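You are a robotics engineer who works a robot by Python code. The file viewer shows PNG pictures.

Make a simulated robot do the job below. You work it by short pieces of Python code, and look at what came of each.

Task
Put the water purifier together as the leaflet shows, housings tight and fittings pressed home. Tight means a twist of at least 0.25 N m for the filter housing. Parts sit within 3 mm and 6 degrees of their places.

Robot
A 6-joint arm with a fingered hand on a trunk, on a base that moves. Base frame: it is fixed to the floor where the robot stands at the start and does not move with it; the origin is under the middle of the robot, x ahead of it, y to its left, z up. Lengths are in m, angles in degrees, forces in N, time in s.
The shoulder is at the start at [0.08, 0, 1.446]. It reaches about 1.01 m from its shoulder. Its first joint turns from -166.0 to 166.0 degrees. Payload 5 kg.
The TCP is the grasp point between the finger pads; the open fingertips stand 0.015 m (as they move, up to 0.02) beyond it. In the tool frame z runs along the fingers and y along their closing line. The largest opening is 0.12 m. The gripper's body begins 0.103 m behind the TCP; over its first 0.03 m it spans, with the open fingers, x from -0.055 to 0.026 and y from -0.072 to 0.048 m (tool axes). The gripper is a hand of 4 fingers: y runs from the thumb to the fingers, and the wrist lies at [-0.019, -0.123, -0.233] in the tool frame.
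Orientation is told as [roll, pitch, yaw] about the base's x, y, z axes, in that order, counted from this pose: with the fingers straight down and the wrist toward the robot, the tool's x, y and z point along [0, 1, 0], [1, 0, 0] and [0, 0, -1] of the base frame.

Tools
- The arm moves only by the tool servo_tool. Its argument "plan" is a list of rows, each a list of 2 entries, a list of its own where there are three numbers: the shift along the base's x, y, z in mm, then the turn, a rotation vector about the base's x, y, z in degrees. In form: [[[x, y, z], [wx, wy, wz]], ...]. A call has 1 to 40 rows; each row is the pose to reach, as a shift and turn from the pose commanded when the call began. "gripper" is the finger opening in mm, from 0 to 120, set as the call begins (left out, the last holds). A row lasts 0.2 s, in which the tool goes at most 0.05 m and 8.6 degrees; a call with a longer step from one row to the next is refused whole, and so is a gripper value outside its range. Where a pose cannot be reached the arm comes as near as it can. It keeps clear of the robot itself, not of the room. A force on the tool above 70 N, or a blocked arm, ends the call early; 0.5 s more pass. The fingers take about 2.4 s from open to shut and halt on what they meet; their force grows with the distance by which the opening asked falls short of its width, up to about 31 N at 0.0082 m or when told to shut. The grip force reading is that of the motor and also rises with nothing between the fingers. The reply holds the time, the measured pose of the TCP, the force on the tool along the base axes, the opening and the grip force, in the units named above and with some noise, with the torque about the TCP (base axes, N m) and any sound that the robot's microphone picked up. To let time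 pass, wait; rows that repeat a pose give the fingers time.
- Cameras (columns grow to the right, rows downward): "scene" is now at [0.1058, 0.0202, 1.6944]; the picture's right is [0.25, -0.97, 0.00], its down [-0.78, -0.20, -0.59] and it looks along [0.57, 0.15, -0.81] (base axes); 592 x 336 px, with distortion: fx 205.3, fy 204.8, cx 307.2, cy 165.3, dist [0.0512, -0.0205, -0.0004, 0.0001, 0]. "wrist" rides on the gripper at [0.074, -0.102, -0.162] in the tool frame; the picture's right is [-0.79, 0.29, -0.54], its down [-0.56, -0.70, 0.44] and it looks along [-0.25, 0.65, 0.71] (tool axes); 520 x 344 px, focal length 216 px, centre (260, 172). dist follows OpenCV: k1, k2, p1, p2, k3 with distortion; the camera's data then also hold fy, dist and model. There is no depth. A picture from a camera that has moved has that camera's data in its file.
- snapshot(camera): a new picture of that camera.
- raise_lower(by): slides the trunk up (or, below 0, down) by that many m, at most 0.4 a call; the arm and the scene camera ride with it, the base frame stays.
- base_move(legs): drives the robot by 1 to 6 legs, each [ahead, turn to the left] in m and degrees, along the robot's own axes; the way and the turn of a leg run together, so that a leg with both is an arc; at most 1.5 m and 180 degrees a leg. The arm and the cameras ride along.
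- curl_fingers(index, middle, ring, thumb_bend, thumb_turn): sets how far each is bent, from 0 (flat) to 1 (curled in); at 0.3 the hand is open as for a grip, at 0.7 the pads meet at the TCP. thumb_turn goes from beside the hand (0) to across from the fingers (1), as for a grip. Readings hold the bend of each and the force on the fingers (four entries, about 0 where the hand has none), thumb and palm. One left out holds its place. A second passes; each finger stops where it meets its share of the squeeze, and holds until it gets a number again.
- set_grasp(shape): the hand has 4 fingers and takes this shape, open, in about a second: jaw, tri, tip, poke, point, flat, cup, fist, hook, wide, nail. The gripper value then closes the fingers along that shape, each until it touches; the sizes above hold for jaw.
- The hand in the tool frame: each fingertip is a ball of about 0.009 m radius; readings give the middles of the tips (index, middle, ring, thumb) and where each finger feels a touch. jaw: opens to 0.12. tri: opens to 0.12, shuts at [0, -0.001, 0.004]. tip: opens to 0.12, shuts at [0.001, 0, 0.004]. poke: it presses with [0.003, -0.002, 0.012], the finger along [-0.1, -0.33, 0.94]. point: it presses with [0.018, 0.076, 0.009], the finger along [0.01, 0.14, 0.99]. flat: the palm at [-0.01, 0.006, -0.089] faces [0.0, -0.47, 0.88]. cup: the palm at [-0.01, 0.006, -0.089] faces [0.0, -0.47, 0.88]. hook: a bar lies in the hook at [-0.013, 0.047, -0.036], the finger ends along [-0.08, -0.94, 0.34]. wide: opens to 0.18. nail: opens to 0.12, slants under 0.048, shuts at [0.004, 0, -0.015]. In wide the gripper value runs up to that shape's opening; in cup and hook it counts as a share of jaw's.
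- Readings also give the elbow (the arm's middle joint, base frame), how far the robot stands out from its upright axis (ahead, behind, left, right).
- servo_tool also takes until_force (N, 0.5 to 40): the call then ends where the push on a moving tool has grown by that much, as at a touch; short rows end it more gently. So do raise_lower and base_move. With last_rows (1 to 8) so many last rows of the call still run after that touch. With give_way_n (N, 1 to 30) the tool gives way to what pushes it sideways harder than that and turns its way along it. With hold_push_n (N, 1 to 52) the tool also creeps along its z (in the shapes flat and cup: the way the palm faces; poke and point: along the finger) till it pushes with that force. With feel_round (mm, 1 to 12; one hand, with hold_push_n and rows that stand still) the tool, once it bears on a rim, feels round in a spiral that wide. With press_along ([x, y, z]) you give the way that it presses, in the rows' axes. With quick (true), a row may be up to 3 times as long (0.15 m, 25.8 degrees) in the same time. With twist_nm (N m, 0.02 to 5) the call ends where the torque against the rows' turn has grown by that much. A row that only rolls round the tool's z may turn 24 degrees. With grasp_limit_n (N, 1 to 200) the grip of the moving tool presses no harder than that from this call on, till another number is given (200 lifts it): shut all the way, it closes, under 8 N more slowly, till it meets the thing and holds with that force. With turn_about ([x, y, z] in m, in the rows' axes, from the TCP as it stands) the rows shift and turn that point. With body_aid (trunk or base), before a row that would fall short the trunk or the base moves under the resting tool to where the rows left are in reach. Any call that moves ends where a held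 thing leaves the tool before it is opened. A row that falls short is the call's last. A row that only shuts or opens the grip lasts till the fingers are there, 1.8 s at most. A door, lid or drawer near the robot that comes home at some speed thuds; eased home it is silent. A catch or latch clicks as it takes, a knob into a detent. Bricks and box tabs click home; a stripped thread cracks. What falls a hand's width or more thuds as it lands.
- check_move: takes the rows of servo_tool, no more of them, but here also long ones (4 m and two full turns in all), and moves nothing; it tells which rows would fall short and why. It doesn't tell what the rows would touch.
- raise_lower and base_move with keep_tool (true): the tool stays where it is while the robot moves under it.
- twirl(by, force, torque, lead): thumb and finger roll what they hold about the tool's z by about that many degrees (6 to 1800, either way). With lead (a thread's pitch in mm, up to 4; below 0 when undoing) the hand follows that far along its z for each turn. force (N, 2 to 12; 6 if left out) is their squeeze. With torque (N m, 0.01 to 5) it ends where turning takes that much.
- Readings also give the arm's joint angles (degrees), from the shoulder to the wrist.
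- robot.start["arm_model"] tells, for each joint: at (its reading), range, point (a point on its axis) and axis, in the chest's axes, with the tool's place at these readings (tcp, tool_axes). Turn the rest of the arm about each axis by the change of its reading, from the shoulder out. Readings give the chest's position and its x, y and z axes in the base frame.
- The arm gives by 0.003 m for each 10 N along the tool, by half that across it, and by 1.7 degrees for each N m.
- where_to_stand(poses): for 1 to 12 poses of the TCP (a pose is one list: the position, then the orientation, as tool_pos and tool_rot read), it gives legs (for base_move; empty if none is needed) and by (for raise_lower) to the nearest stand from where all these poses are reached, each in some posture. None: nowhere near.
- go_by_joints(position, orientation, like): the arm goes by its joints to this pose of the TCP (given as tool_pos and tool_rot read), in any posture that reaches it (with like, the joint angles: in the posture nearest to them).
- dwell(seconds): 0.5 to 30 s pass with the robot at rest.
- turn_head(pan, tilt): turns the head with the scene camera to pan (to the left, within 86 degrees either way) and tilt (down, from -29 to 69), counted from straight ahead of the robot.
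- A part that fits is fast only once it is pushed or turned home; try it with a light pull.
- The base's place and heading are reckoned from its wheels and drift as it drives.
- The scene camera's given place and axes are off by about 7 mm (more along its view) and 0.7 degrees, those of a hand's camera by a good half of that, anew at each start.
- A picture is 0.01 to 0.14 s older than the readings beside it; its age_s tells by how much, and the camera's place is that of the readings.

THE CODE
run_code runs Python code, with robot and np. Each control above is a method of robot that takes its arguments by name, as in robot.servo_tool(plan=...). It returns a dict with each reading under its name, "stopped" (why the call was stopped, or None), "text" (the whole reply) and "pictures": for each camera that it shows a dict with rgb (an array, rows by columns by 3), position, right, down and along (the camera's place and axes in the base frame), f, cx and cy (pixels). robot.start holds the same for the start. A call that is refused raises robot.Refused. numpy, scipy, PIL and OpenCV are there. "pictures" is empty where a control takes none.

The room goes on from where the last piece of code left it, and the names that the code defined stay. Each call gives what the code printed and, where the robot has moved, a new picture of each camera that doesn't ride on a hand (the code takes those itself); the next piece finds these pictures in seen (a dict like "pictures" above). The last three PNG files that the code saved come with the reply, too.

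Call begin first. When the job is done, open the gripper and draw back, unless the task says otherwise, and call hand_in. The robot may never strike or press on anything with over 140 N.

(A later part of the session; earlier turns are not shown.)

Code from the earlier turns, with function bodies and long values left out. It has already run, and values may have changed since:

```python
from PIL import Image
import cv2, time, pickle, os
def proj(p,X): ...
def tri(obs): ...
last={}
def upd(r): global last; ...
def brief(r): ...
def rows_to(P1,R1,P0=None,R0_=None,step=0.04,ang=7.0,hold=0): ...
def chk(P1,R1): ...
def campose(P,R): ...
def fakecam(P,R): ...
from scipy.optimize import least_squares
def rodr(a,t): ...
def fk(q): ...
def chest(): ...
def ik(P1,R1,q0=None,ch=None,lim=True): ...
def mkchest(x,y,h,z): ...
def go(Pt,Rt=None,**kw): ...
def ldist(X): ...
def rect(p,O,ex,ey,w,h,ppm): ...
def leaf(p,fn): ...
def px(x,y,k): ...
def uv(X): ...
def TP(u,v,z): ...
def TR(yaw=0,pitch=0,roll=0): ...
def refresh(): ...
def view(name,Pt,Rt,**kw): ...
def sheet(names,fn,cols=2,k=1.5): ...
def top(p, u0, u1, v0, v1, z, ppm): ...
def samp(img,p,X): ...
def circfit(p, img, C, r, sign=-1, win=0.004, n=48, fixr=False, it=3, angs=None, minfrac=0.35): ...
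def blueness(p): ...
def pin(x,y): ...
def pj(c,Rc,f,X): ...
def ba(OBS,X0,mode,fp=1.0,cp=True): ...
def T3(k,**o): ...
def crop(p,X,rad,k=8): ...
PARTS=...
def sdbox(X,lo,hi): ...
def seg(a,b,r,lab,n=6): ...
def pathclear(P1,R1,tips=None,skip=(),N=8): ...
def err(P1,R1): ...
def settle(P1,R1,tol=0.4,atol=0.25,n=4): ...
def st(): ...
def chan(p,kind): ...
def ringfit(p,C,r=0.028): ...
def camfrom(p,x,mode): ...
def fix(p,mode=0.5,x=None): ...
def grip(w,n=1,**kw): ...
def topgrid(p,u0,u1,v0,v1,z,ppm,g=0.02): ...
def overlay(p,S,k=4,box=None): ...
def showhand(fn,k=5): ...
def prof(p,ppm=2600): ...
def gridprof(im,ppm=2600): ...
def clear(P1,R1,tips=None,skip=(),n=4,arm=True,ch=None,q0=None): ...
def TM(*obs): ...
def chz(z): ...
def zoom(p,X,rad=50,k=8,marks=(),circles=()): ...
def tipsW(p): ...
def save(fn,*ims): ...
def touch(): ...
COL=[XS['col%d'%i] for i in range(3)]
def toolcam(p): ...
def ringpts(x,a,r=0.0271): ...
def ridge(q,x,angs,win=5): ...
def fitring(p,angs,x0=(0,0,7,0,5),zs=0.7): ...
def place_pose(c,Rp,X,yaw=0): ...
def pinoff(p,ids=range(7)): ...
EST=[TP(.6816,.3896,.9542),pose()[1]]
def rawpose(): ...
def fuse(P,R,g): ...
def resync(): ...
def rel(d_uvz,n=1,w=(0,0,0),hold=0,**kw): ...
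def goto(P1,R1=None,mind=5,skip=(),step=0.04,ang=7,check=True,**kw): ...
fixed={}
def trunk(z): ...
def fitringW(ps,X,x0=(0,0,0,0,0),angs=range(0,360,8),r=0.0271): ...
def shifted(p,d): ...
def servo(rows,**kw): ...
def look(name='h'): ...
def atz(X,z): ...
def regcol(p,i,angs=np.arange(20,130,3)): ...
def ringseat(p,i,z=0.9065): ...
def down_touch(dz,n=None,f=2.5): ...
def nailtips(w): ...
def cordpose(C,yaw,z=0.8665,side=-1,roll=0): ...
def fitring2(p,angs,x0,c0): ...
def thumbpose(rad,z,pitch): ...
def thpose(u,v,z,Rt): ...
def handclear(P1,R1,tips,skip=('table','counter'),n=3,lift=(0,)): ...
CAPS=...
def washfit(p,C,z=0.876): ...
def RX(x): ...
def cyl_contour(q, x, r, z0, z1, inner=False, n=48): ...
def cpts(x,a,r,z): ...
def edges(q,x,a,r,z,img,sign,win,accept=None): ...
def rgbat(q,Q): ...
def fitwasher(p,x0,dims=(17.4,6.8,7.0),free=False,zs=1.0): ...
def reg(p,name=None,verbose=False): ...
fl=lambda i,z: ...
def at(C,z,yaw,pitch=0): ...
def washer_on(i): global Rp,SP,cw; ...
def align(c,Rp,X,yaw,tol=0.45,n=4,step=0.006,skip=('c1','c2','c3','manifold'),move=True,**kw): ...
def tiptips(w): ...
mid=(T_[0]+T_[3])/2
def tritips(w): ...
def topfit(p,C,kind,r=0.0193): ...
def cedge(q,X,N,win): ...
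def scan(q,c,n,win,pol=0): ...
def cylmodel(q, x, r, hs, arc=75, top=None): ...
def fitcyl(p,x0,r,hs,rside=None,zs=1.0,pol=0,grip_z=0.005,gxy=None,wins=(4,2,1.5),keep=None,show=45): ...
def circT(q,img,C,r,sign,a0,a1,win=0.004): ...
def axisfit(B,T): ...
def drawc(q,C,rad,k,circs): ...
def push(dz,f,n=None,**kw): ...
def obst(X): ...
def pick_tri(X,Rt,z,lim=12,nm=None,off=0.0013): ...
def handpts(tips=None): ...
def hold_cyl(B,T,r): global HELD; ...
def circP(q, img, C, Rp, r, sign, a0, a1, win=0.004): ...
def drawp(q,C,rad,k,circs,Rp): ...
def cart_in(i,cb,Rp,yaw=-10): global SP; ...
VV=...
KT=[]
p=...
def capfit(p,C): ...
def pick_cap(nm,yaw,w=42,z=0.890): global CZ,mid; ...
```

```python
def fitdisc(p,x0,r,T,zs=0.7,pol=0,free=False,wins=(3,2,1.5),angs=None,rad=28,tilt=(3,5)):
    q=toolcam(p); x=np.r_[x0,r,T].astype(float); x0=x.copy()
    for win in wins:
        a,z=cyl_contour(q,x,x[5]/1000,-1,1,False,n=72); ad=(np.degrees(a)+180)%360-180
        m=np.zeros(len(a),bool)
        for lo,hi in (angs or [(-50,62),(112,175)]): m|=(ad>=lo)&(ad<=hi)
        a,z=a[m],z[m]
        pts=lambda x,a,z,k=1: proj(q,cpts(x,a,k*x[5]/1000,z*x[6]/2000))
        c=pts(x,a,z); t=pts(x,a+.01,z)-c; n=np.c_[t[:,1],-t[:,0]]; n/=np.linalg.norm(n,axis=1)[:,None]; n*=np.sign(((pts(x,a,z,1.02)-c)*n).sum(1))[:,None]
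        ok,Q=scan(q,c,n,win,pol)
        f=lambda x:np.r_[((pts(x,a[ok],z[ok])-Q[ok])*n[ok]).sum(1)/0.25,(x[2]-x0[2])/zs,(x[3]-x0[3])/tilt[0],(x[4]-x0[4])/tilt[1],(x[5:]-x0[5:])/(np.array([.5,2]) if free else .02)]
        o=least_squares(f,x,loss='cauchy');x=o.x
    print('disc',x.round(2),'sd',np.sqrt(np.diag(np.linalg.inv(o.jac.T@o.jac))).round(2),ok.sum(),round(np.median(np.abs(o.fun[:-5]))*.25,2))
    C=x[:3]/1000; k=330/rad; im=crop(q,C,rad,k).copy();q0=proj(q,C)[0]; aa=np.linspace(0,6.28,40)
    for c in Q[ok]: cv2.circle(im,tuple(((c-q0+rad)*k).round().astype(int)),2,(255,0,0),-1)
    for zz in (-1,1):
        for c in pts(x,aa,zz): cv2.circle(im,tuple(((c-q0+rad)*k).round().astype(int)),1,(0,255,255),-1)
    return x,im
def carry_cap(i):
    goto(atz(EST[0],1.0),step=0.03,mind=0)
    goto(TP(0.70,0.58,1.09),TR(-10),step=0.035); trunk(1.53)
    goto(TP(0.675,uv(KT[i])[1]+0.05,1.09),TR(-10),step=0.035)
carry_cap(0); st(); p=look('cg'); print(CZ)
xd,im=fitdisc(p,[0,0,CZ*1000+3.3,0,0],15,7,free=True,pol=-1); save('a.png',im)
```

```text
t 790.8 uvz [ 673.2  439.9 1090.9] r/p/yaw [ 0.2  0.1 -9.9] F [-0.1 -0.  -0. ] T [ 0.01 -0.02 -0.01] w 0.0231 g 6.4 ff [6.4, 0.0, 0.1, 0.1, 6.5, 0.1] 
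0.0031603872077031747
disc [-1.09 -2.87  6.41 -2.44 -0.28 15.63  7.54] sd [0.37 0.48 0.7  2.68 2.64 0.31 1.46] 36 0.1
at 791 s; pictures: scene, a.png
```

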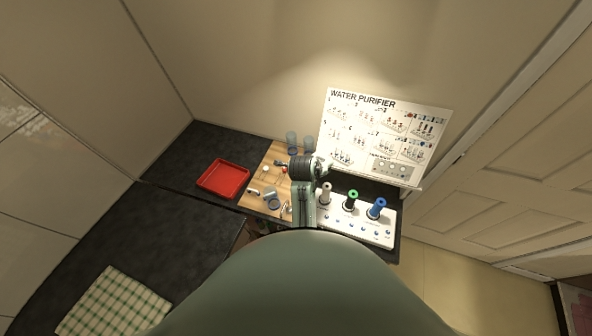

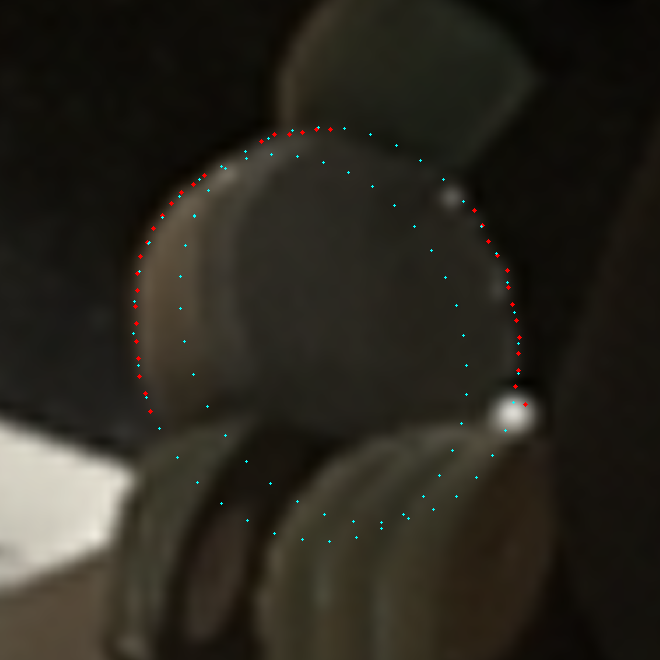

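```python
def cap_on(i,cd):
    I3=np.eye(3); stem=cd+[0,0,0.0128]
    p=align(stem,I3,KT[i]+[0,0,0.022],-10,n=2,step=0.02,skip=['k%d'%(i+1)]); P,R=p['tool']
    kind=['lum','green','lum'][i]; img=chan(p,kind); dh=np.zeros(3)
    try:
        h=circfit(p,img,KT[i],[.0068,.0058,.0068][i],+1,win=0.0025); print('hole',uv(h[0]-KT[i])*1000,np.round(h[1:],4))
        if h[2]<0.2 and h[3]>0.5 and np.linalg.norm(h[0]-KT[i])<0.002: dh=(h[0]-KT[i])*0.7
    except Exception as e: print('no hole')
    a=zoom(p,KT[i],35,7,[],[(KT[i],.019),(KT[i],.0068)])
    p=align(stem,I3,KT[i]+dh+[0,0,0.005],-10,skip=['k%d'%(i+1)]); st(); b=zoom(p,KT[i],35,7,[],[(KT[i],.019)])
    down_touch(16,10,f=2.5); p=reg(look()); P,R=p['tool']; print('stem end vs top',uv(P+R@stem-KT[i])*1000)
    save('a.png',a,b,zoom(p,KT[i],35,7,[],[(KT[i],.019)]))
cap_on(0,np.array([-0.0009,-0.0024,0.0064]))
```

```text
off [ 0.5  -0.51 -1.58]
 off [ 1.59 -0.13 -1.61]
hole [ 0.6709 -0.7309  0.    ] [0.0074 0.0216 0.4792]
 off [ 0.22 -1.24  1.13]
 off [-0.17  0.14  1.75]
t 795.8 uvz [ 680.1  390.7 1057.4] r/p/yaw [-0.2  0.  -9.9] F [-0.4 -0.4 -0. ] T [ 0.04 -0.02 -0.01] w 0.0231 g 7.0 ff [6.4, 0.0, 0.1, 0.0, 6.4, 0.1] 
t 798.7 uvz [ 680.5  391.7 1045.5] r/p/yaw [-0.2 -0.1 -9.9] F [0.3 0.2 1.4] T [ 0.01 -0.03 -0.02] w 0.0236 g 7.3 ff [7.9, 0.0, 0.0, 0.1, 6.5, 0.1] 
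['touch: [[0.0016, 0.0141, 0.0057], -, -, [0.0015, -0.0159, 0.0042]]']
stem end vs top [-0.5048  0.8609 -4.3587]
at 799 s; pictures: scene, a.png
```

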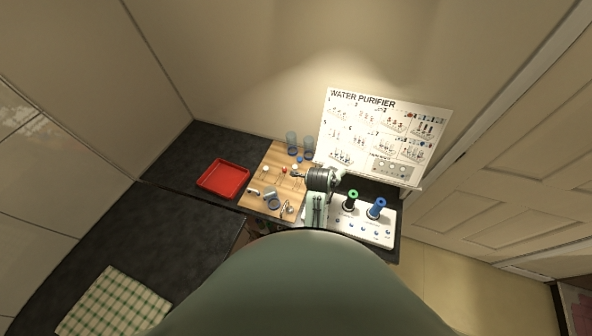

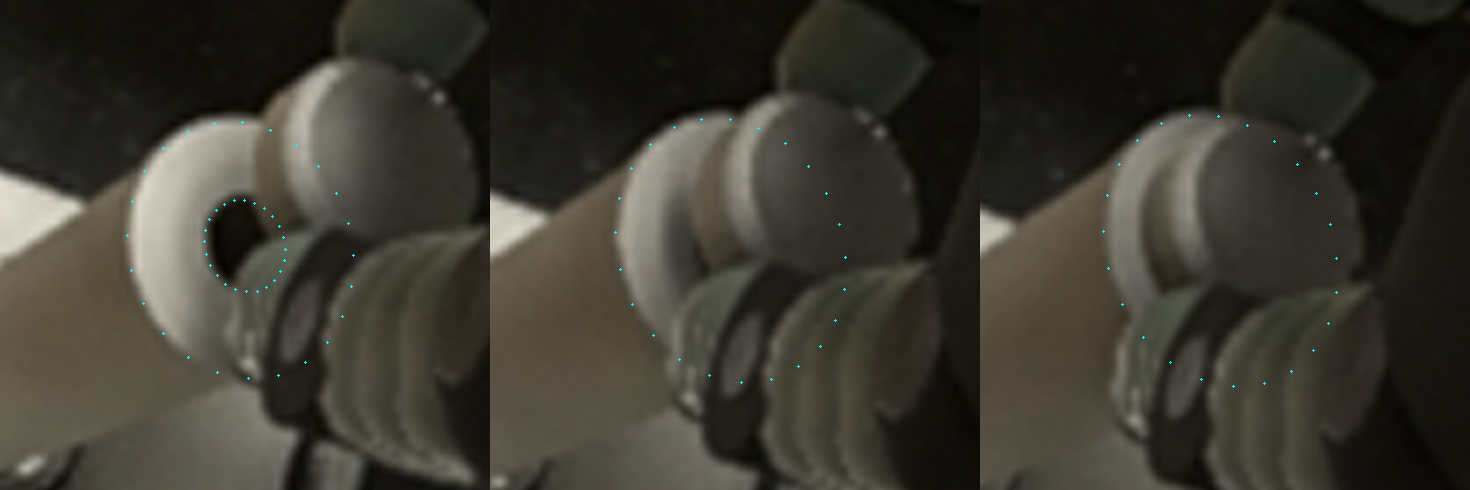

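```python
def press_cap(i,f=8):
    grip(40); refresh(); rel((0,0,28),3,hold=1); refresh(); p=reg(look()); a=zoom(p,KT[i],30,8,[],[(KT[i],.019),(KT[i]+[0,0,.0075],.015)])
    grip(2); refresh(); T_=np.array(last['fingertips']); m=(T_[0]+T_[3])/2*[1,1,0]; Rt=TR(-10)
    goto(atz(KT[i],1.068)-Rt@m,Rt,step=0.01,skip=['k%d'%(i+1)]); p=reg(look())
    push(20,f,n=14); print(touch()); z1=EST[0][2]
    rel((0,0,25),2,hold=1); goto(TP(0.67,uv(KT[i])[1]-0.06,1.09),TR(0),step=0.03); p=reg(look('cp%d'%i),'cp%d'%i)
    save('a.png',a,zoom(p,KT[i],30,8,[],[(KT[i],.019),(KT[i]+[0,0,.0075],.015)]))
press_cap(0)
```

```text
t 809.4 uvz [ 681.8  387.4 1059.8] r/p/yaw [ -0.2   0.  -10.3] F [ 0.1 -0.2  2.3] T [-0.02  0.03  0.02] w 0.0 g 6.8 ff [0.0, 0.0, 0.0, 0.0, 0.1, 0.1] 
["stopped in row 10: the force on the tool changed by as much as was asked; the commanded pose now lies on the row's line, as far along as the tool got"]
[]
at 812 s; pictures: scene, a.png
```

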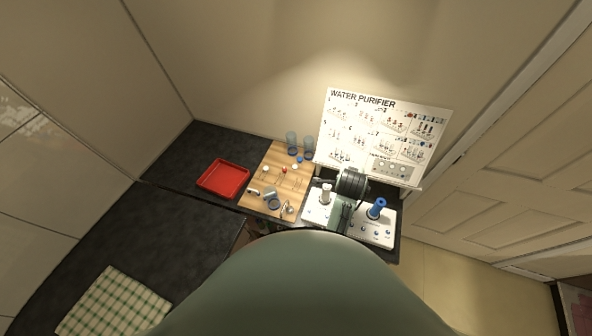

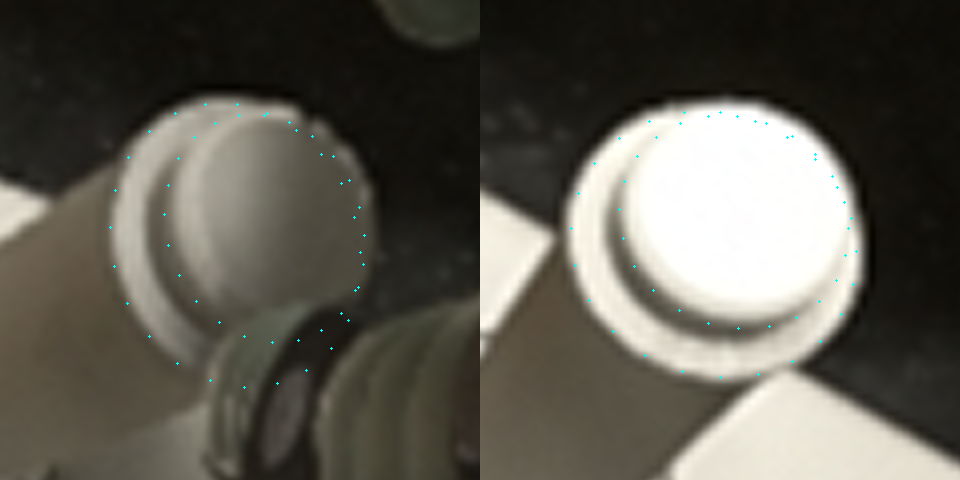

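```python
import inspect
print(PARTS); print(CAPS); print(KT); print(CZ)
st()
```

```text
{'hA': (0.913, 0.65, 0.0295, 1.01), 'hB': (0.917, 0.556, 0.0295, 1.01), 'hC': (0.587, 0.613, 0.031, 1.01), 'red': (0.772, 0.6376, 0.012, 0.917), 'plug': (0.86, 0.587, 0.016, 0.902), 'u1a': (0.606, 0.752, 0.009, 0.912), 'u1b': (0.608, 0.703, 0.009, 0.912), 'u2a': (0.644, 0.645, 0.009, 0.912), 'u2b': (0.675, 0.605, 0.009, 0.912), 'capA': (0.753, 0.736, 0.015, 0.889), 'capB': (0.702, 0.692, 0.015, 0.888), 'capC': (0.8137, 0.5967, 0.015, 0.889), 'c1': (0.6795, 0.3895, 0.025, 0.919), 'c2': (0.682, 0.28, 0.025, 0.919), 'c3': (0.685, 0.169, 0.025, 0.919), 'tapF': (0.585, 0.53, 0.0195, 0.886), 'u1m': (0.607, 0.728, 0.012, 0.912), 'u2m': (0.66, 0.625, 0.009, 0.912), 'k1': (0.6795, 0.3905, 0.0195, 1.035), 'k2': (0.6823, 0.2803, 0.0195, 1.035), 'k3': (0.6853, 0.1697, 0.0195, 1.035)}
{'tapV': ((0.585, 0.53, 0.88), (0.583, 0.529, 0.995), 0.006), 'tapH': ((0.58, 0.528, 1.0), (0.513, 0.527, 1.0), 0.006), 'tapE': ((0.513, 0.527, 1.0), (0.508, 0.527, 0.975), 0.006)}
[array([0.7765, 0.0991, 1.0307]), array([ 0.7366, -0.0033,  1.0297]), array([ 0.6977, -0.1063,  1.0293])]
0.0031603872077031747
t 811.6 uvz [ 668.9  329.  1087.4] r/p/yaw [ 0.1  0.2 -0.1] F [0.3 0.3 0.1] T [-0.03 -0.01  0.02] w 0.0 g 7.4 ff [0.1, 0.1, 0.1, 0.1, 0.0, 0.0]
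at 812 s; pictures: none, as the robot has not moved
```

```python
PARTS.pop('capB'); PARTS['k1']=(0.6795,0.3905,0.0195,1.044)
goto(TP(0.70,0.58,1.09),TR(-10),step=0.04)
trunk(1.44)
for yaw in (-20,-15,-10,-5,0,5):
    print(yaw,clear(TP(0.753,0.736,0.890),TR(yaw),tiptips(42),skip=['capA','table'],n=3))
goto(TP(0.753,0.736,1.06),TR(-10),step=0.04)
p=look(); save('a.png',p['rgb'])
```

```text
-20 ([(26, 'red', 'f2'), (39, 'tray', 'thumb'), (71, 'hC', 'fore')], array([-29.,  32.,   0.,  66., -34., -84.,  68.]))
-15 ([(29, 'red', 'f2'), (42, 'tray', 'thumb'), (68, 'hC', 'fore')], array([-29.,  30.,   0.,  69., -33., -82.,  63.]))
-10 ([(32, 'red', 'f2'), (45, 'tray', 'thumb'), (65, 'hC', 'fore')], array([-28.,  29.,   0.,  71., -31., -80.,  58.]))
-5 ([(35, 'red', 'f2'), (48, 'tray', 'thumb'), (63, 'hC', 'fore')], array([-27.,  27.,   0.,  74., -29., -78.,  52.]))
0 ([(37, 'red', 'f2'), (52, 'tray', 'thumb'), (61, 'hC', 'fore')], array([-26.,  26.,   0.,  75., -27., -75.,  47.]))
5 ([(38, 'red', 'f2'), (55, 'tray', 'thumb'), (59, 'hC', 'fore')], array([-25.,  25.,   0.,  77., -24., -74.,  41.]))
at 819 s; pictures: scene, a.png
```

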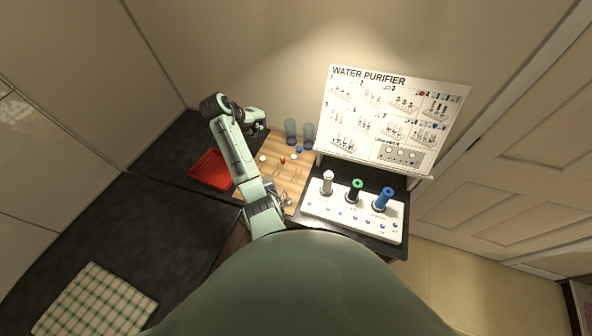

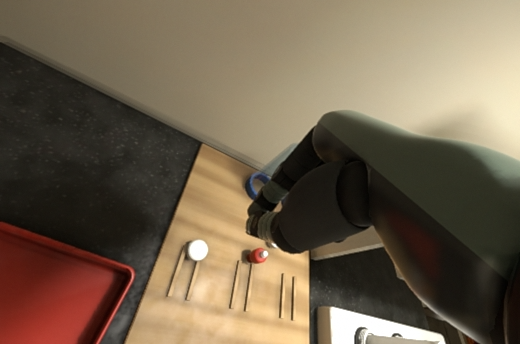

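```python
pick_cap('capA',-10)
```

```text
[752.2585 735.9587 887.    ] (np.float64(0.19660119332554937), np.float64(1.0))
[753.3937 735.0944 887.    ] (np.float64(0.4676787574440884), np.float64(0.7916666666666666))
t 826.4 uvz [753.8 734.7 889.8] r/p/yaw [  0.1  -0.1 -10. ] F [0.1 0.1 0.2] T [-0.01  0.01  0.  ] w 0.0404 g 0.1 ff [0.0, 0.0, 0.0, 0.0, 0.0, 0.0] 
[]
t 828.4 uvz [753.8 734.7 889.7] r/p/yaw [  0.1  -0.1 -10. ] F [0.1 0.1 0.1] T [-0.01  0.02 -0.04] w 0.0264 g 6.8 ff [6.0, 0.0, 0.0, 0.0, 6.0, 0.0] 
[[0.001, 0.0203, 0.0049], [-0.0104, -0.004, -0.0677], [-0.0328, -0.0069, -0.0755], [-0.0005, -0.0234, 0.0034]] ['touch: [[0.0025, 0.0139, 0.006], -, -, [-0.0012, -0.0163, 0.0029]]']
t 830.3 uvz [754.4 735.5 916.1] r/p/yaw [  0.1  -0.1 -10. ] F [ 0.3  0.2 -0.4] T [ 0.   -0.01  0.01] w 0.025 g 6.4 ff [6.3, 0.1, 0.1, 0.0, 6.3, 0.0]
at 830 s; pictures: scene, a.png
```

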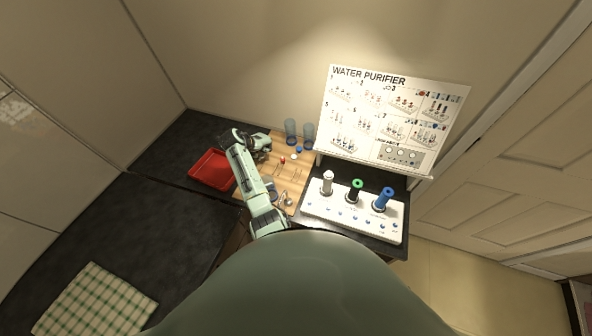

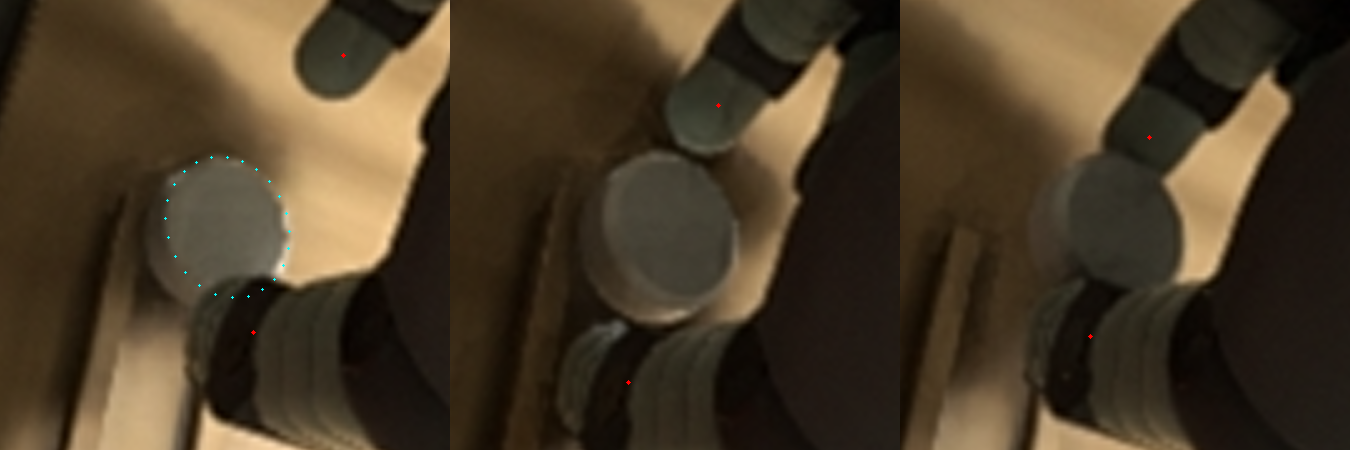

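```python
PARTS.pop('capA')
goto(atz(EST[0],1.06),step=0.03,mind=0)
goto(TP(0.70,0.58,1.09),TR(-10),step=0.035); trunk(1.53)
goto(TP(0.675,uv(KT[1])[1]+0.05,1.09),TR(-10),step=0.035)
p=look(); print(CZ, last['fingertips'])
x,im=fitdisc(p,[0,0,CZ*1000+3.3,0,0],15,7,free=True,pol=-1)
save('a.png',im,p['rgb'])
```

```text
0.0031788359270432665 [[0.001, 0.0203, 0.0049], [-0.0118, -0.0028, -0.0691], [-0.0323, -0.0056, -0.0784], [0.0, -0.0246, 0.0037]]
disc [ 1.39 -2.44  6.43 -0.05 -0.52 15.4   7.8 ] sd [0.35 0.46 0.7  1.87 1.94 0.27 1.02] 36 0.02
Traceback (most recent call last):
  File "code131", line 7, in <module>
    save('a.png',im,p['rgb'])
    ~~~~^^^^^^^^^^^^^^^^^^^^^
  File "code39", line 11, in save
    def save(fn,*ims): Image.fromarray(np.hstack(ims)).save(fn)
                                       ~~~~~~~~~^^^^^
ValueError: all the input array dimensions except for the concatenation axis must match exactly, but along dimension 0, the array at index 0 has size 660 and the array at index 1 has size 344
at 840 s; pictures: scene
```

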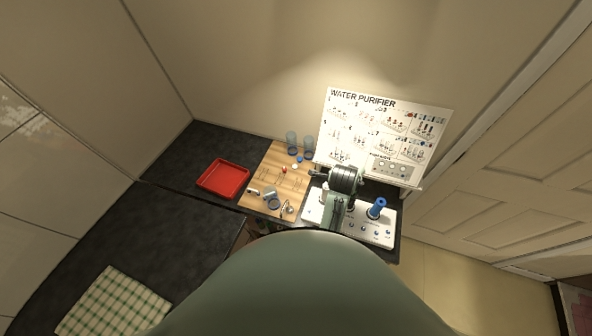

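```python
def save(fn,*ims):
    H=max(i.shape[0] for i in ims)
    Image.fromarray(np.hstack([np.pad(i,((0,H-i.shape[0]),(0,0),(0,0))) for i in ims])).save(fn)
save('a.png',im,p['rgb'])
```

```text
at 840 s; pictures: a.png
```

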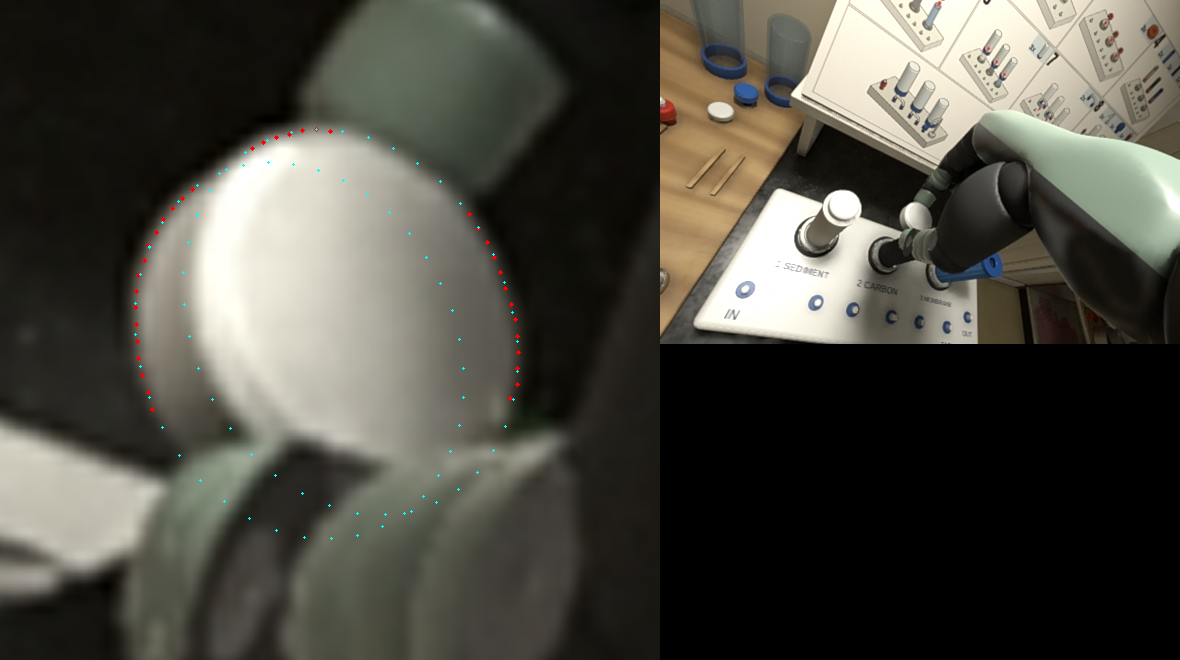

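```python
cd=x[:3]/1000
cap_on(1,cd)
```

```text
off [ 1.21 -0.1  -0.35]
 off [ 0.2  -0.43 -0.51]
hole [ 0.8568 -1.3361  0.    ] [0.0068 0.1411 0.4583]
 off [-0.26  0.56 -0.64]
 off [-0.16  0.71 -0.73]
 off [-0.2   0.73 -0.77]
 off [-1.07  0.55 -0.52]
t 846.4 uvz [ 682.3  277.5 1053.9] r/p/yaw [-0.1  0.2 -9.6] F [0.4 0.2 0.1] T [ 0.02  0.01 -0.01] w 0.026 g 7.1 ff [5.9, 0.0, 0.1, 0.0, 5.8, 0.0] 
t 849.0 uvz [ 683.7  278.5 1044.9] r/p/yaw [-0.1  0.2 -9.6] F [-0.4  0.4  1.2] T [-0.02 -0.02  0.01] w 0.0262 g 7.2 ff [6.4, 0.1, 0.1, 0.0, 6.8, 0.0] 
['touch: [[0.0019, 0.0143, 0.0044], -, -, [0.0005, -0.017, 0.0048]]']
stem end vs top [-0.1659 -0.0561 -3.916 ]
at 849 s; pictures: scene, a.png
```

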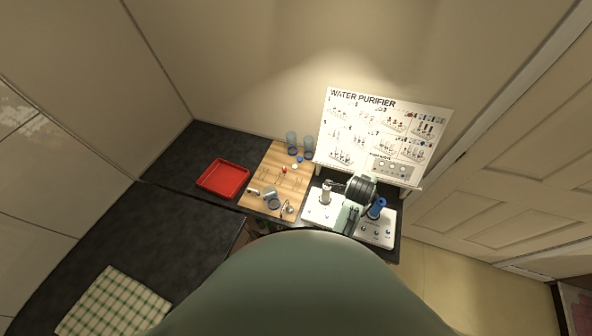

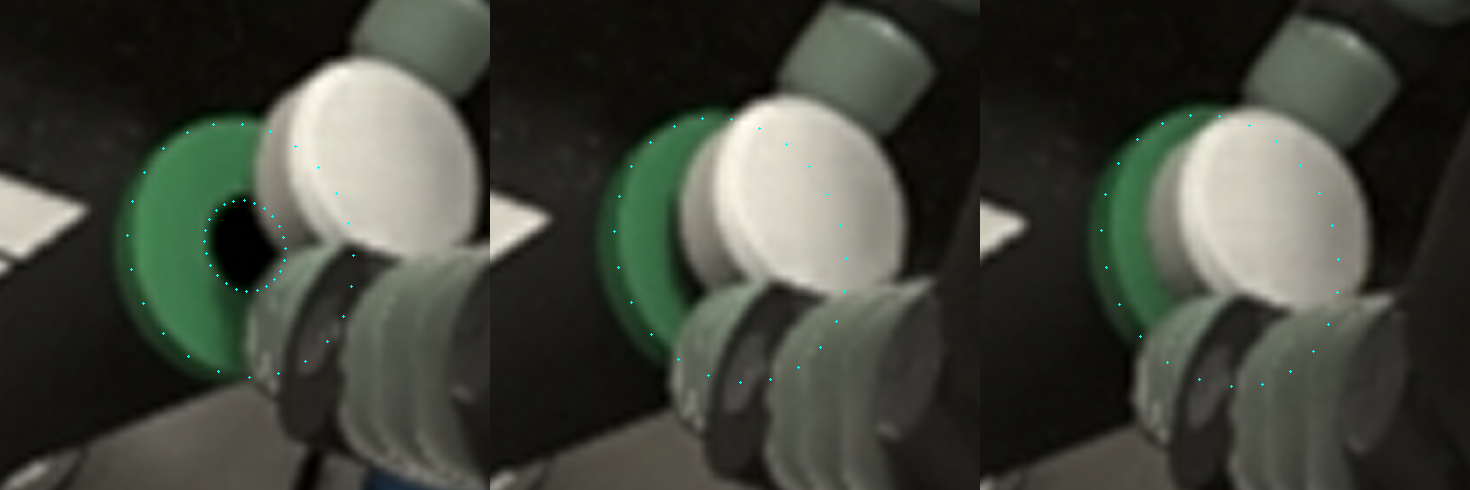

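```python
press_cap(1)
```

```text
t 859.3 uvz [ 684.   277.9 1060.1] r/p/yaw [  0.1   0.  -10.2] F [0.1 0.3 1.3] T [-0.01 -0.01  0.03] w 0.0 g 7.1 ff [0.0, 0.0, 0.0, 0.0, 0.0, 0.0] 
["stopped in row 10: the force on the tool changed by as much as was asked; the commanded pose now lies on the row's line, as far along as the tool got"]
[]
at 862 s; pictures: scene, a.png
```

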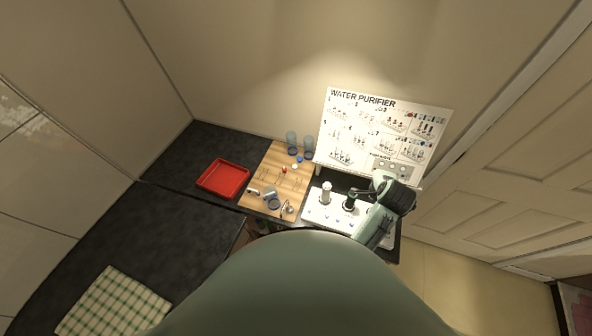

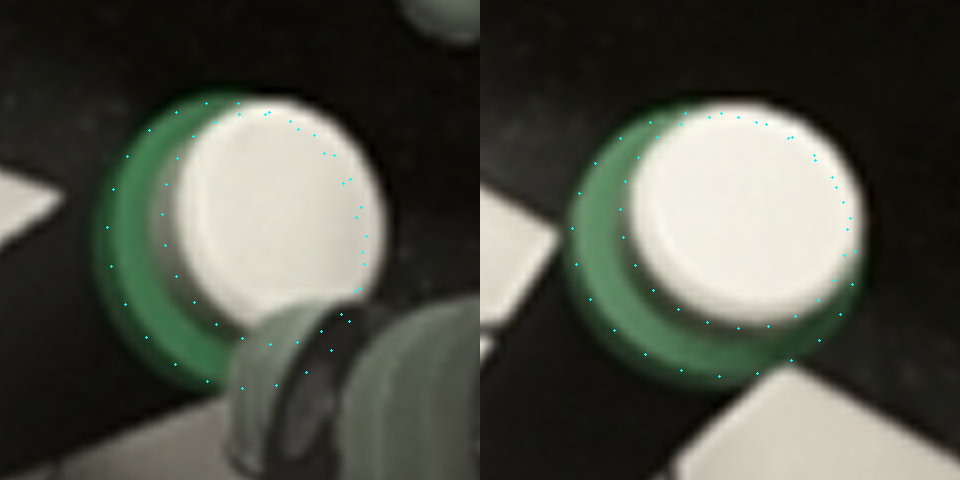

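```python
PARTS['k2']=(0.6823,0.2803,0.0195,1.044)
for u,v,z,yaw,pitch,roll in [(0.63,0.22,1.04,0,-40,0),(0.64,0.2,1.06,0,-40,0),(0.66,0.225,1.06,0,-45,0),(0.68,0.225,1.07,0,-50,0),(0.68,0.225,1.08,0,-55,0),(0.66,0.225,1.07,20,-45,0),(0.66,0.225,1.07,-20,-45,0),(0.66,0.225,1.07,0,-35,-30)]:
    P=TP(u,v,z); R=TR(yaw,pitch,roll); cam=P+R@np.array([.074,-.102,-.161])
    for ch in (1.53,1.35):
        print((u,v,z,yaw,pitch,roll),ch,(uv(cam)*1000).round(),clear(P,R,tiptips(2),n=2,ch=chz(ch)))
```

```text
(0.63, 0.22, 1.04, 0, -40, 0) 1.53 [ 448.  294. 1098.] ([(39, 'k3', 'f0'), (44, 'k2', 'f0')], array([ 59., -28.,   0., 122.,  66., -43., -69.]))
(0.63, 0.22, 1.04, 0, -40, 0) 1.35 [ 448.  294. 1098.] ([(39, 'k3', 'f0'), (44, 'k2', 'f0')], array([ 59., -20.,   0., 149.,  44., -64., -33.]))
(0.64, 0.2, 1.06, 0, -40, 0) 1.53 [ 458.  274. 1118.] ([(29, 'k3', 'f0'), (60, 'k2', 'f0')], array([ 62., -25.,   0., 124.,  63., -47., -64.]))
(0.64, 0.2, 1.06, 0, -40, 0) 1.35 [ 458.  274. 1118.] ([(29, 'k3', 'f0'), (60, 'k2', 'f0')], array([ 62., -14.,   0., 149.,  44., -69., -30.]))
(0.66, 0.225, 1.06, 0, -45, 0) 1.53 [ 474.  299. 1102.] ([(32, 'k2', 'thumb'), (36, 'k3', 'thumb')], array([ 54., -26.,   0., 121.,  69., -37., -70.]))
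(0.66, 0.225, 1.06, 0, -45, 0) 1.35 [ 474.  299. 1102.] ([(32, 'k2', 'thumb'), (36, 'k3', 'thumb')], array([ 54., -18.,   0., 147.,  41., -57., -31.]))
(0.68, 0.225, 1.07, 0, -50, 0) 1.53 [ 491.  299. 1095.] ([(29, 'k2', 'thumb'), (34, 'k3', 'thumb')], array([ 52., -24.,   0., 118.,  79., -33., -78.]))
(0.68, 0.225, 1.07, 0, -50, 0) 1.35 [ 491.  299. 1095.] ([(29, 'k2', 'thumb'), (34, 'k3', 'thumb')], array([ 52., -17.,   0., 145.,  44., -50., -33.]))
(0.68, 0.225, 1.08, 0, -55, 0) 1.53 [ 490.  299. 1089.] ([(34, 'k2', 'thumb'), (40, 'k3', 'thumb')], array([ 52., -24.,   0., 116.,  92., -33., -91.]))
(0.68, 0.225, 1.08, 0, -55, 0) 1.35 [ 490.  299. 1089.] ([(34, 'k2', 'thumb'), (40, 'k3', 'thumb')], array([ 52., -19.,   0., 143.,  50., -45., -39.]))
(0.66, 0.225, 1.07, 20, -45, 0) 1.53 [ 460.  231. 1112.] ([(35, 'k2', 'f0'), (38, 'k3', 'thumb')], array([ 66., -15.,   0., 115.,  77., -69., -76.]))
(0.66, 0.225, 1.07, 20, -45, 0) 1.35 [ 460.  231. 1112.] ([(35, 'k2', 'f0'), (38, 'k3', 'thumb')], array([ 66.,  -6.,   0., 139.,  68., -79., -43.]))
(0.66, 0.225, 1.07, -20, -45, 0) 1.53 [ 511.  358. 1112.] ([(33, 'k2', 'thumb'), (41, 'k3', 'thumb')], array([ 28., -30.,   0., 125., -42., -18.,  43.]))
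(0.66, 0.225, 1.07, -20, -45, 0) 1.35 [ 511.  358. 1112.] ([(33, 'k2', 'thumb'), (41, 'k3', 'thumb')], array([ 28., -21.,   0., 151., -15., -50.,  12.]))
(0.66, 0.225, 1.07, 0, -35, -30) 1.53 [ 518.  370. 1095.] ([(37, 'k2', 'thumb'), (40, 'k3', 'thumb')], array([ 17., -26.,   0., 127., -49., -35.,  24.]))
(0.66, 0.225, 1.07, 0, -35, -30) 1.35 [ 518.  370. 1095.] ([(37, 'k2', 'thumb'), (40, 'k3', 'thumb')], array([ 17., -14.,   0., 152., -28., -65.,  -6.]))
at 862 s; pictures: none, as the robot has not moved
```

```python
for u,v,z,yaw,pitch,roll in [(0.68,0.29,1.085,0,0,-50),(0.68,0.29,1.085,0,-15,-50),(0.70,0.335,1.075,0,-20,-45),(0.70,0.335,1.075,20,-25,-35),(0.70,0.335,1.075,30,-45,0),(0.70,0.335,1.075,20,-50,-10),(0.70,0.335,1.075,0,-50,0),(0.70,0.335,1.075,-40,-45,0),(0.70,0.335,1.075,-40,-25,-30)]:
    P=TP(u,v,z); R=TR(yaw,pitch,roll); cam=P+R@np.array([.074,-.102,-.161])
    for ch in (1.53,1.42):
        print((u,v,z,yaw,pitch,roll),ch,(uv(cam)*1000).round(),clear(P,R,tiptips(2),n=2,ch=chz(ch)))
    print(robot.check_move(plan=rows_to(P,R,EST[0],EST[1],step=0.04,ang=7,hold=0))['text'][:150])
```

```text
(0.68, 0.29, 1.085, 0, 0, -50) 1.53 [ 578.  461. 1132.] ([(28, 'k2', 'f0'), (47, 'leaflet', 'f0')], array([ -4.,  -2.,   0., 120., -53., -89.,  -8.]))
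(0.68, 0.29, 1.085, 0, 0, -50) 1.42 [ 578.  461. 1132.] ([(28, 'k2', 'f0'), (47, 'leaflet', 'f0')], array([  -4.,    7.,    0.,  131.,  -55., -101.,  -24.]))
every row is in reach
fingertips at the last pose, as now bent (base frame): [[0.742, 0.004, 1.08], [0.753, 0.051, 1.139], [0.748, 0.045, 1.161], [0.7
(0.68, 0.29, 1.085, 0, -15, -50) 1.53 [ 569.  461. 1104.] ([(26, 'k2', 'thumb'), (59, 'leaflet', 'f0')], array([ -7.,  -9.,   0., 120., -63., -78.,   9.]))
(0.68, 0.29, 1.085, 0, -15, -50) 1.42 [ 569.  461. 1104.] ([(26, 'k2', 'thumb'), (59, 'leaflet', 'f0')], array([ -7.,  -1.,   0., 133., -60., -88.,  -9.]))
every row is in reach
fingertips at the last pose, as now bent (base frame): [[0.743, 0.004, 1.081], [0.74, 0.057, 1.137], [0.73, 0.053, 1.157], [0.73
(0.7, 0.335, 1.075, 0, -20, -45) 1.53 [ 583.  501. 1098.] ([(31, 'k1', 'thumb'), (31, 'k2', 'thumb')], array([-11.,  -6.,   0., 116., -64., -77.,  19.]))
(0.7, 0.335, 1.075, 0, -20, -45) 1.42 [ 583.  501. 1098.] ([(31, 'k1', 'thumb'), (31, 'k2', 'thumb')], array([-11.,   0.,   0., 129., -61., -86.,   1.]))
every row is in reach
fingertips at the last pose, as now bent (base frame): [[0.779, 0.038, 1.072], [0.769, 0.088, 1.129], [0.757, 0.083, 1.147], [0.
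(0.7, 0.335, 1.075, 20, -25, -35) 1.53 [ 525.  434. 1113.] ([(29, 'k2', 'thumb'), (38, 'k1', 'thumb')], array([  5., -19.,   0., 128., -32., -45.,  -1.]))
(0.7, 0.335, 1.075, 20, -25, -35) 1.42 [ 525.  434. 1113.] ([(29, 'k2', 'thumb'), (38, 'k1', 'thumb')], array([  5., -12.,   0., 142., -25., -64., -14.]))
would fall short: row 6, 7 (row 6: the arm would meet the robot's body; short by 0.012 m and 4.0 degrees; the last pose is in reach with the trunk mov
(0.7, 0.335, 1.075, 30, -45, 0) 1.53 [ 502.  306. 1117.] ([(27, 'k2', 'thumb'), (35, 'k1', 'thumb')], array([ 46., -14.,   0., 115.,  74., -60., -72.]))
(0.7, 0.335, 1.075, 30, -45, 0) 1.42 [ 502.  306. 1117.] ([(27, 'k2', 'thumb'), (35, 'k1', 'thumb')], array([ 46., -10.,   0., 131.,  64., -67., -52.]))
every row is in reach
fingertips at the last pose, as now bent (base frame): [[0.78, 0.046, 1.075], [0.724, 0.023, 1.123], [0.72, 0.002, 1.127], [0.77
(0.7, 0.335, 1.075, 20, -50, -10) 1.53 [ 499.  369. 1091.] ([(30, 'k2', 'thumb'), (35, 'k1', 'thumb')], array([ 33., -24.,   0., 118.,  75., -27., -81.]))
(0.7, 0.335, 1.075, 20, -50, -10) 1.42 [ 499.  369. 1091.] ([(30, 'k2', 'thumb'), (35, 'k1', 'thumb')], array([ 33., -21.,   0., 136.,  47., -37., -48.]))
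would fall short: row 5, 6, 7, 8 (row 5: the arm would meet the robot's body; short by 0.009 m and 4.0 degrees; no clear posture reaches the last pose
(0.7, 0.335, 1.075, 0, -50, 0) 1.53 [ 511.  409. 1100.] ([(32, 'k2', 'thumb'), (33, 'k1', 'thumb')], array([ 20., -26.,   0., 120.,   5.,  -7.,  -5.]))
(0.7, 0.335, 1.075, 0, -50, 0) 1.42 [ 511.  409. 1100.] ([(32, 'k2', 'thumb'), (33, 'k1', 'thumb')], array([ 20., -24.,   0., 137.,   1., -26.,  -1.]))
would fall short: row 5, 6, 7, 8 (row 5: the arm would meet the robot's body; short by 0.016 m and 7.0 degrees; no clear posture reaches the last pose
(0.7, 0.335, 1.075, -40, -45, 0) 1.53 [ 605.  511. 1117.] ([(25, 'k1', 'thumb'), (35, 'k2', 'thumb')], array([-14., -11.,   0., 113., -78., -75.,  76.]))
(0.7, 0.335, 1.075, -40, -45, 0) 1.42 [ 605.  511. 1117.] ([(25, 'k1', 'thumb'), (35, 'k2', 'thumb')], array([-14.,  -7.,   0., 128., -74., -80.,  56.]))
every row is in reach
fingertips at the last pose, as now bent (base frame): [[0.78, 0.037, 1.075], [0.739, 0.082, 1.123], [0.718, 0.079, 1.127], [0.7
(0.7, 0.335, 1.075, -40, -25, -30) 1.53 [ 689.  533. 1125.] ([(29, 'k1', 'thumb'), (36, 'k2', 'f0')], array([ -12.,    8.,    0.,  102.,  -71., -103.,   44.]))
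(0.7, 0.335, 1.075, -40, -25, -30) 1.42 [ 689.  533. 1125.] ([(29, 'k1', 'thumb'), (36, 'k2', 'f0')], array([ -12.,   14.,    0.,  114.,  -76., -108.,   26.]))
every row is in reach
fingertips at the last pose, as now bent (base frame): [[0.777, 0.036, 1.072], [0.782, 0.08, 1.134], [0.765, 0.082, 1.149], [0.7
at 862 s; pictures: scene
```

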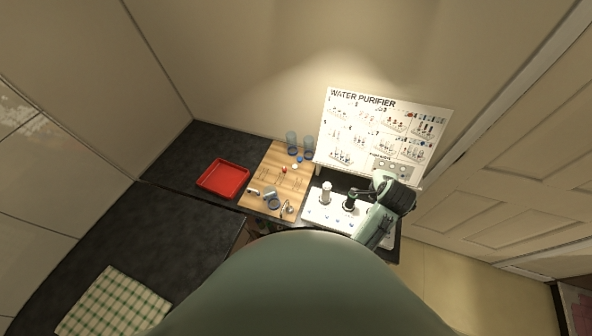

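```python
goto(TP(0.68,0.28,1.10),TR(0,-10,-30),step=0.03)
goto(TP(0.685,0.28,1.08),TR(0,-20,-60),step=0.03)
p=look('sv1'); print(uv(p['position']))
save('a.png',zoom(p,KT[0],45,7,[],[(KT[0],.019),(KT[0]+[0,0,.0075],.015)]),zoom(p,KT[1],45,7,[],[(KT[1],.019),(KT[1]+[0,0,.0075],.015)]))
save('b.png',p['rgb'])
```

```text
[0.5818 0.4557 1.0596]
at 866 s; pictures: scene, a.png, b.png
```

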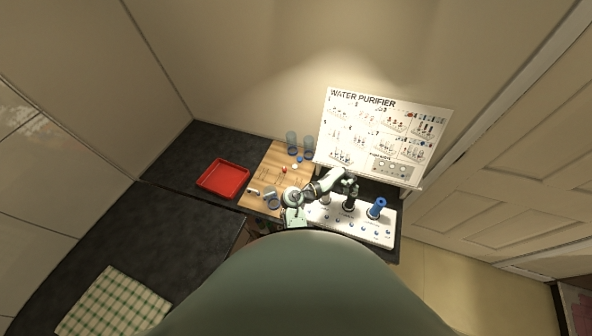

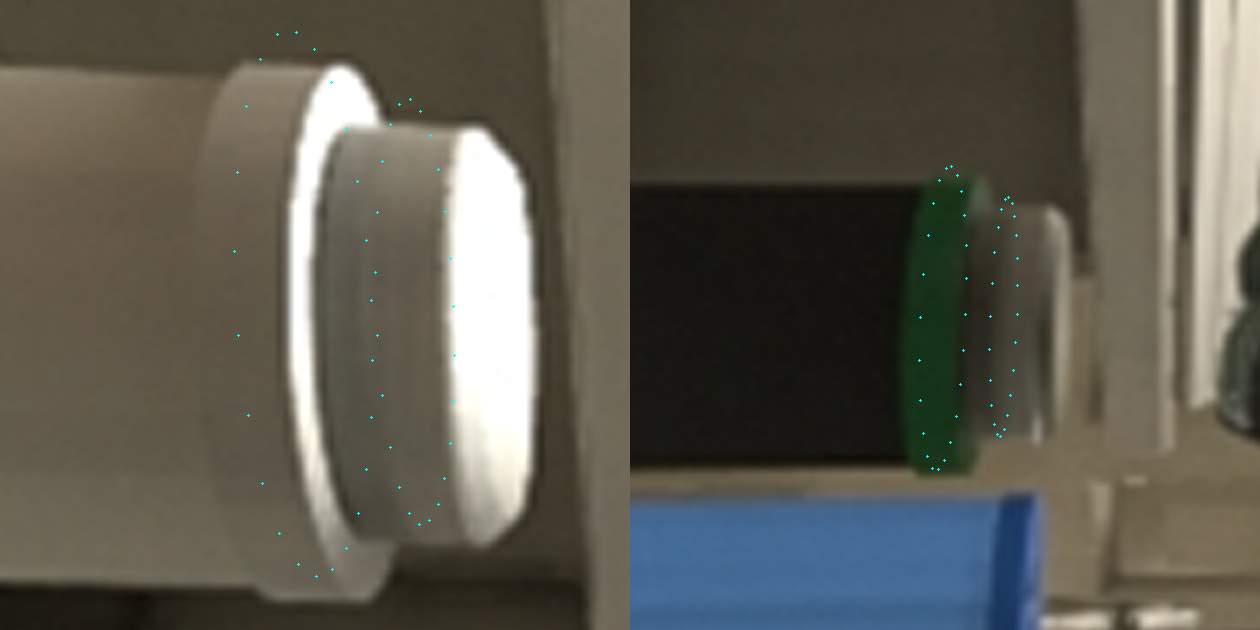

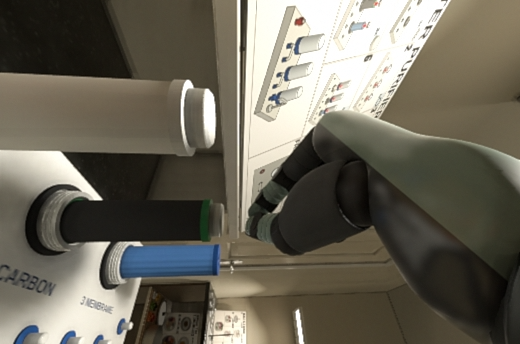

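```python
goto(TP(0.68,0.30,1.11),TR(0,-10,-30),step=0.03)
goto(TP(0.68,0.40,1.11),TR(0),step=0.03)
goto(TP(0.72,0.60,1.09),TR(10),step=0.04)
trunk(1.44)
for yaw in (0,10,20,30,40,50,60):
  for w in (38,42):
    print(yaw,w,clear(TP(0.8137,0.5967,0.890),TR(yaw),tiptips(w),skip=['capC','table'],n=4))
```

```text
0 38 ([(-7, 'plug', 'f0'), (17, 'red', 'thumb'), (23, 'hB', 'f2'), (30, 'hA', 'f0')], array([-11.,  21.,   0.,  85., -18., -73.,  30.]))
0 42 ([(-8, 'plug', 'f0'), (17, 'red', 'thumb'), (23, 'hB', 'f2'), (30, 'hA', 'f0')], array([-11.,  21.,   0.,  85., -18., -73.,  30.]))
10 38 ([(-3, 'plug', 'f0'), (17, 'hB', 'f2'), (23, 'red', 'thumb'), (27, 'hA', 'f0')], array([ -8.,  20.,   0.,  86., -11., -70.,  18.]))
10 42 ([(-4, 'plug', 'f0'), (17, 'hB', 'f2'), (23, 'red', 'thumb'), (26, 'hA', 'f0')], array([ -8.,  20.,   0.,  86., -11., -70.,  18.]))
20 38 ([(1, 'plug', 'f0'), (14, 'hB', 'f2'), (26, 'hA', 'f0'), (29, 'leaflet', 'wrist')], array([ -6.,  20.,   0.,  86.,  -3., -69.,   6.]))
20 42 ([(1, 'plug', 'f0'), (14, 'hB', 'f2'), (25, 'hA', 'f0'), (29, 'leaflet', 'wrist')], array([ -6.,  20.,   0.,  86.,  -3., -69.,   6.]))
30 38 ([(6, 'plug', 'f0'), (14, 'hB', 'palm'), (15, 'leaflet', 'wrist'), (27, 'hA', 'f0')], array([ -3.,  20.,   0.,  85.,   4., -69.,  -7.]))
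30 42 ([(6, 'plug', 'f0'), (14, 'hB', 'palm'), (15, 'leaflet', 'wrist'), (26, 'hA', 'f0')], array([ -3.,  20.,   0.,  85.,   4., -69.,  -7.]))
40 38 ([(4, 'leaflet', 'wrist'), (12, 'plug', 'f0'), (14, 'hB', 'palm'), (24, 'leg', 'wrist')], array([ -1.,  21.,   0.,  83.,  12., -70., -20.]))
40 42 ([(4, 'leaflet', 'wrist'), (12, 'plug', 'f0'), (14, 'hB', 'palm'), (24, 'leg', 'wrist')], array([ -1.,  21.,   0.,  83.,  12., -70., -20.]))
50 38 ([(-7, 'leaflet', 'wrist'), (14, 'leg', 'wrist'), (15, 'plug', 'f2'), (16, 'hB', 'palm')], array([  1.,  23.,   0.,  81.,  19., -72., -32.]))
50 42 ([(-7, 'leaflet', 'wrist'), (14, 'leg', 'wrist'), (15, 'plug', 'f2'), (16, 'hB', 'palm')], array([  1.,  23.,   0.,  81.,  19., -72., -32.]))
60 38 ([(-21, 'leaflet', 'wrist'), (6, 'leg', 'wrist'), (15, 'plug', 'f2'), (19, 'hA', 'f2')], array([  2.,  26.,   0.,  77.,  25., -75., -43.]))
60 42 ([(-21, 'leaflet', 'wrist'), (6, 'leg', 'wrist'), (15, 'plug', 'f2'), (19, 'hA', 'f2')], array([  2.,  26.,   0.,  77.,  25., -75., -43.]))
at 874 s; pictures: scene
```

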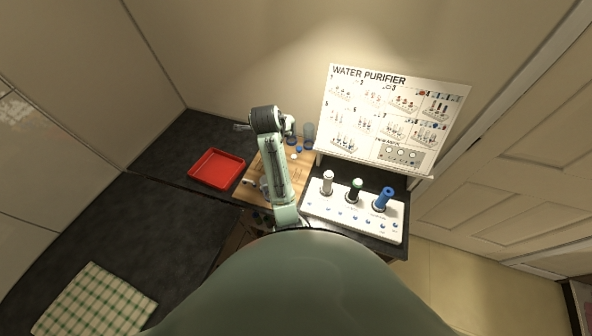

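```python
for z in (1.09,1.05,1.02,0.98,0.95,0.92,0.89):
    print(z,clear(TP(0.8137,0.5967,z),TR(30),tiptips(40),skip=['capC','table'],n=4))
goto(TP(0.80,0.60,1.06),TR(30),step=0.03)
p=look(); save('a.png',p['rgb'])
```

```text
1.09 ([(40, 'leaflet', 'palm'), (83, 'hA', 'f0'), (84, 'wall', 'f2'), (91, 'hB', 'f0')], array([ -3.,  32.,   0., 103.,   4., -98.,  -5.]))
1.05 ([(39, 'leaflet', 'palm'), (55, 'hA', 'f0'), (66, 'hB', 'f0'), (79, 'leg', 'f2')], array([ -3.,  28.,   0., 101.,   4., -92.,  -5.]))
1.02 ([(30, 'leaflet', 'wrist'), (44, 'hB', 'f2'), (45, 'hA', 'f0'), (71, 'leg', 'f2')], array([ -3.,  26.,   0.,  99.,   4., -88.,  -6.]))
0.98 ([(16, 'hB', 'f2'), (29, 'hA', 'f0'), (30, 'leaflet', 'wrist'), (65, 'red', 'thumb')], array([ -3.,  24.,   0.,  95.,   4., -82.,  -6.]))
0.95 ([(14, 'hB', 'f2'), (24, 'leaflet', 'wrist'), (26, 'hA', 'f0'), (37, 'plug', 'f0')], array([ -3.,  22.,   0.,  92.,   4., -78.,  -7.]))
0.92 ([(12, 'plug', 'f0'), (14, 'hB', 'f2'), (21, 'leaflet', 'wrist'), (26, 'hA', 'f0')], array([ -3.,  21.,   0.,  89.,   4., -73.,  -7.]))
0.89 ([(6, 'plug', 'f0'), (14, 'hB', 'palm'), (15, 'leaflet', 'wrist'), (26, 'hA', 'f0')], array([ -3.,  20.,   0.,  85.,   4., -69.,  -7.]))
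at 876 s; pictures: scene, a.png
```

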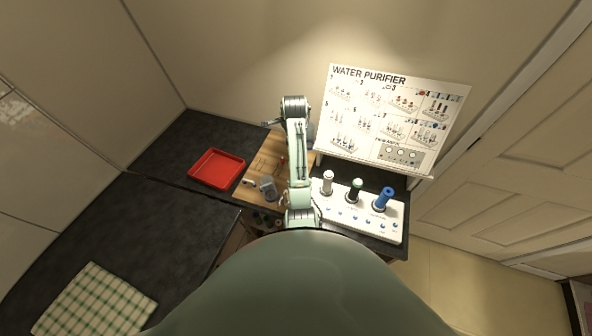

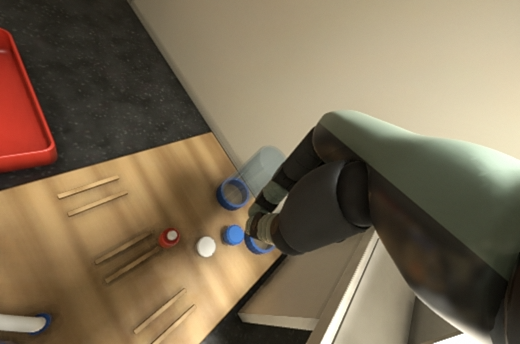

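```python
def ringmarks(nm,zs=(0.872,0.885,1.005)):
    u,v,r,h=PARTS[nm]; return [(TP(u,v,z),r) for z in zs]
a=zoom(p,TP(0.9,0.62,0.92),75,6,[],ringmarks('hA')+ringmarks('hB')+[(TP(0.86,0.587,0.9),.0155)])
q=fixed['cp0']
b=zoom(q,TP(0.9,0.6,0.92),75,6,[],ringmarks('hA')+ringmarks('hB')+[(TP(0.86,0.587,0.9),.0155)])
save('a.png',a,b)
```

```text
at 876 s; pictures: a.png
```

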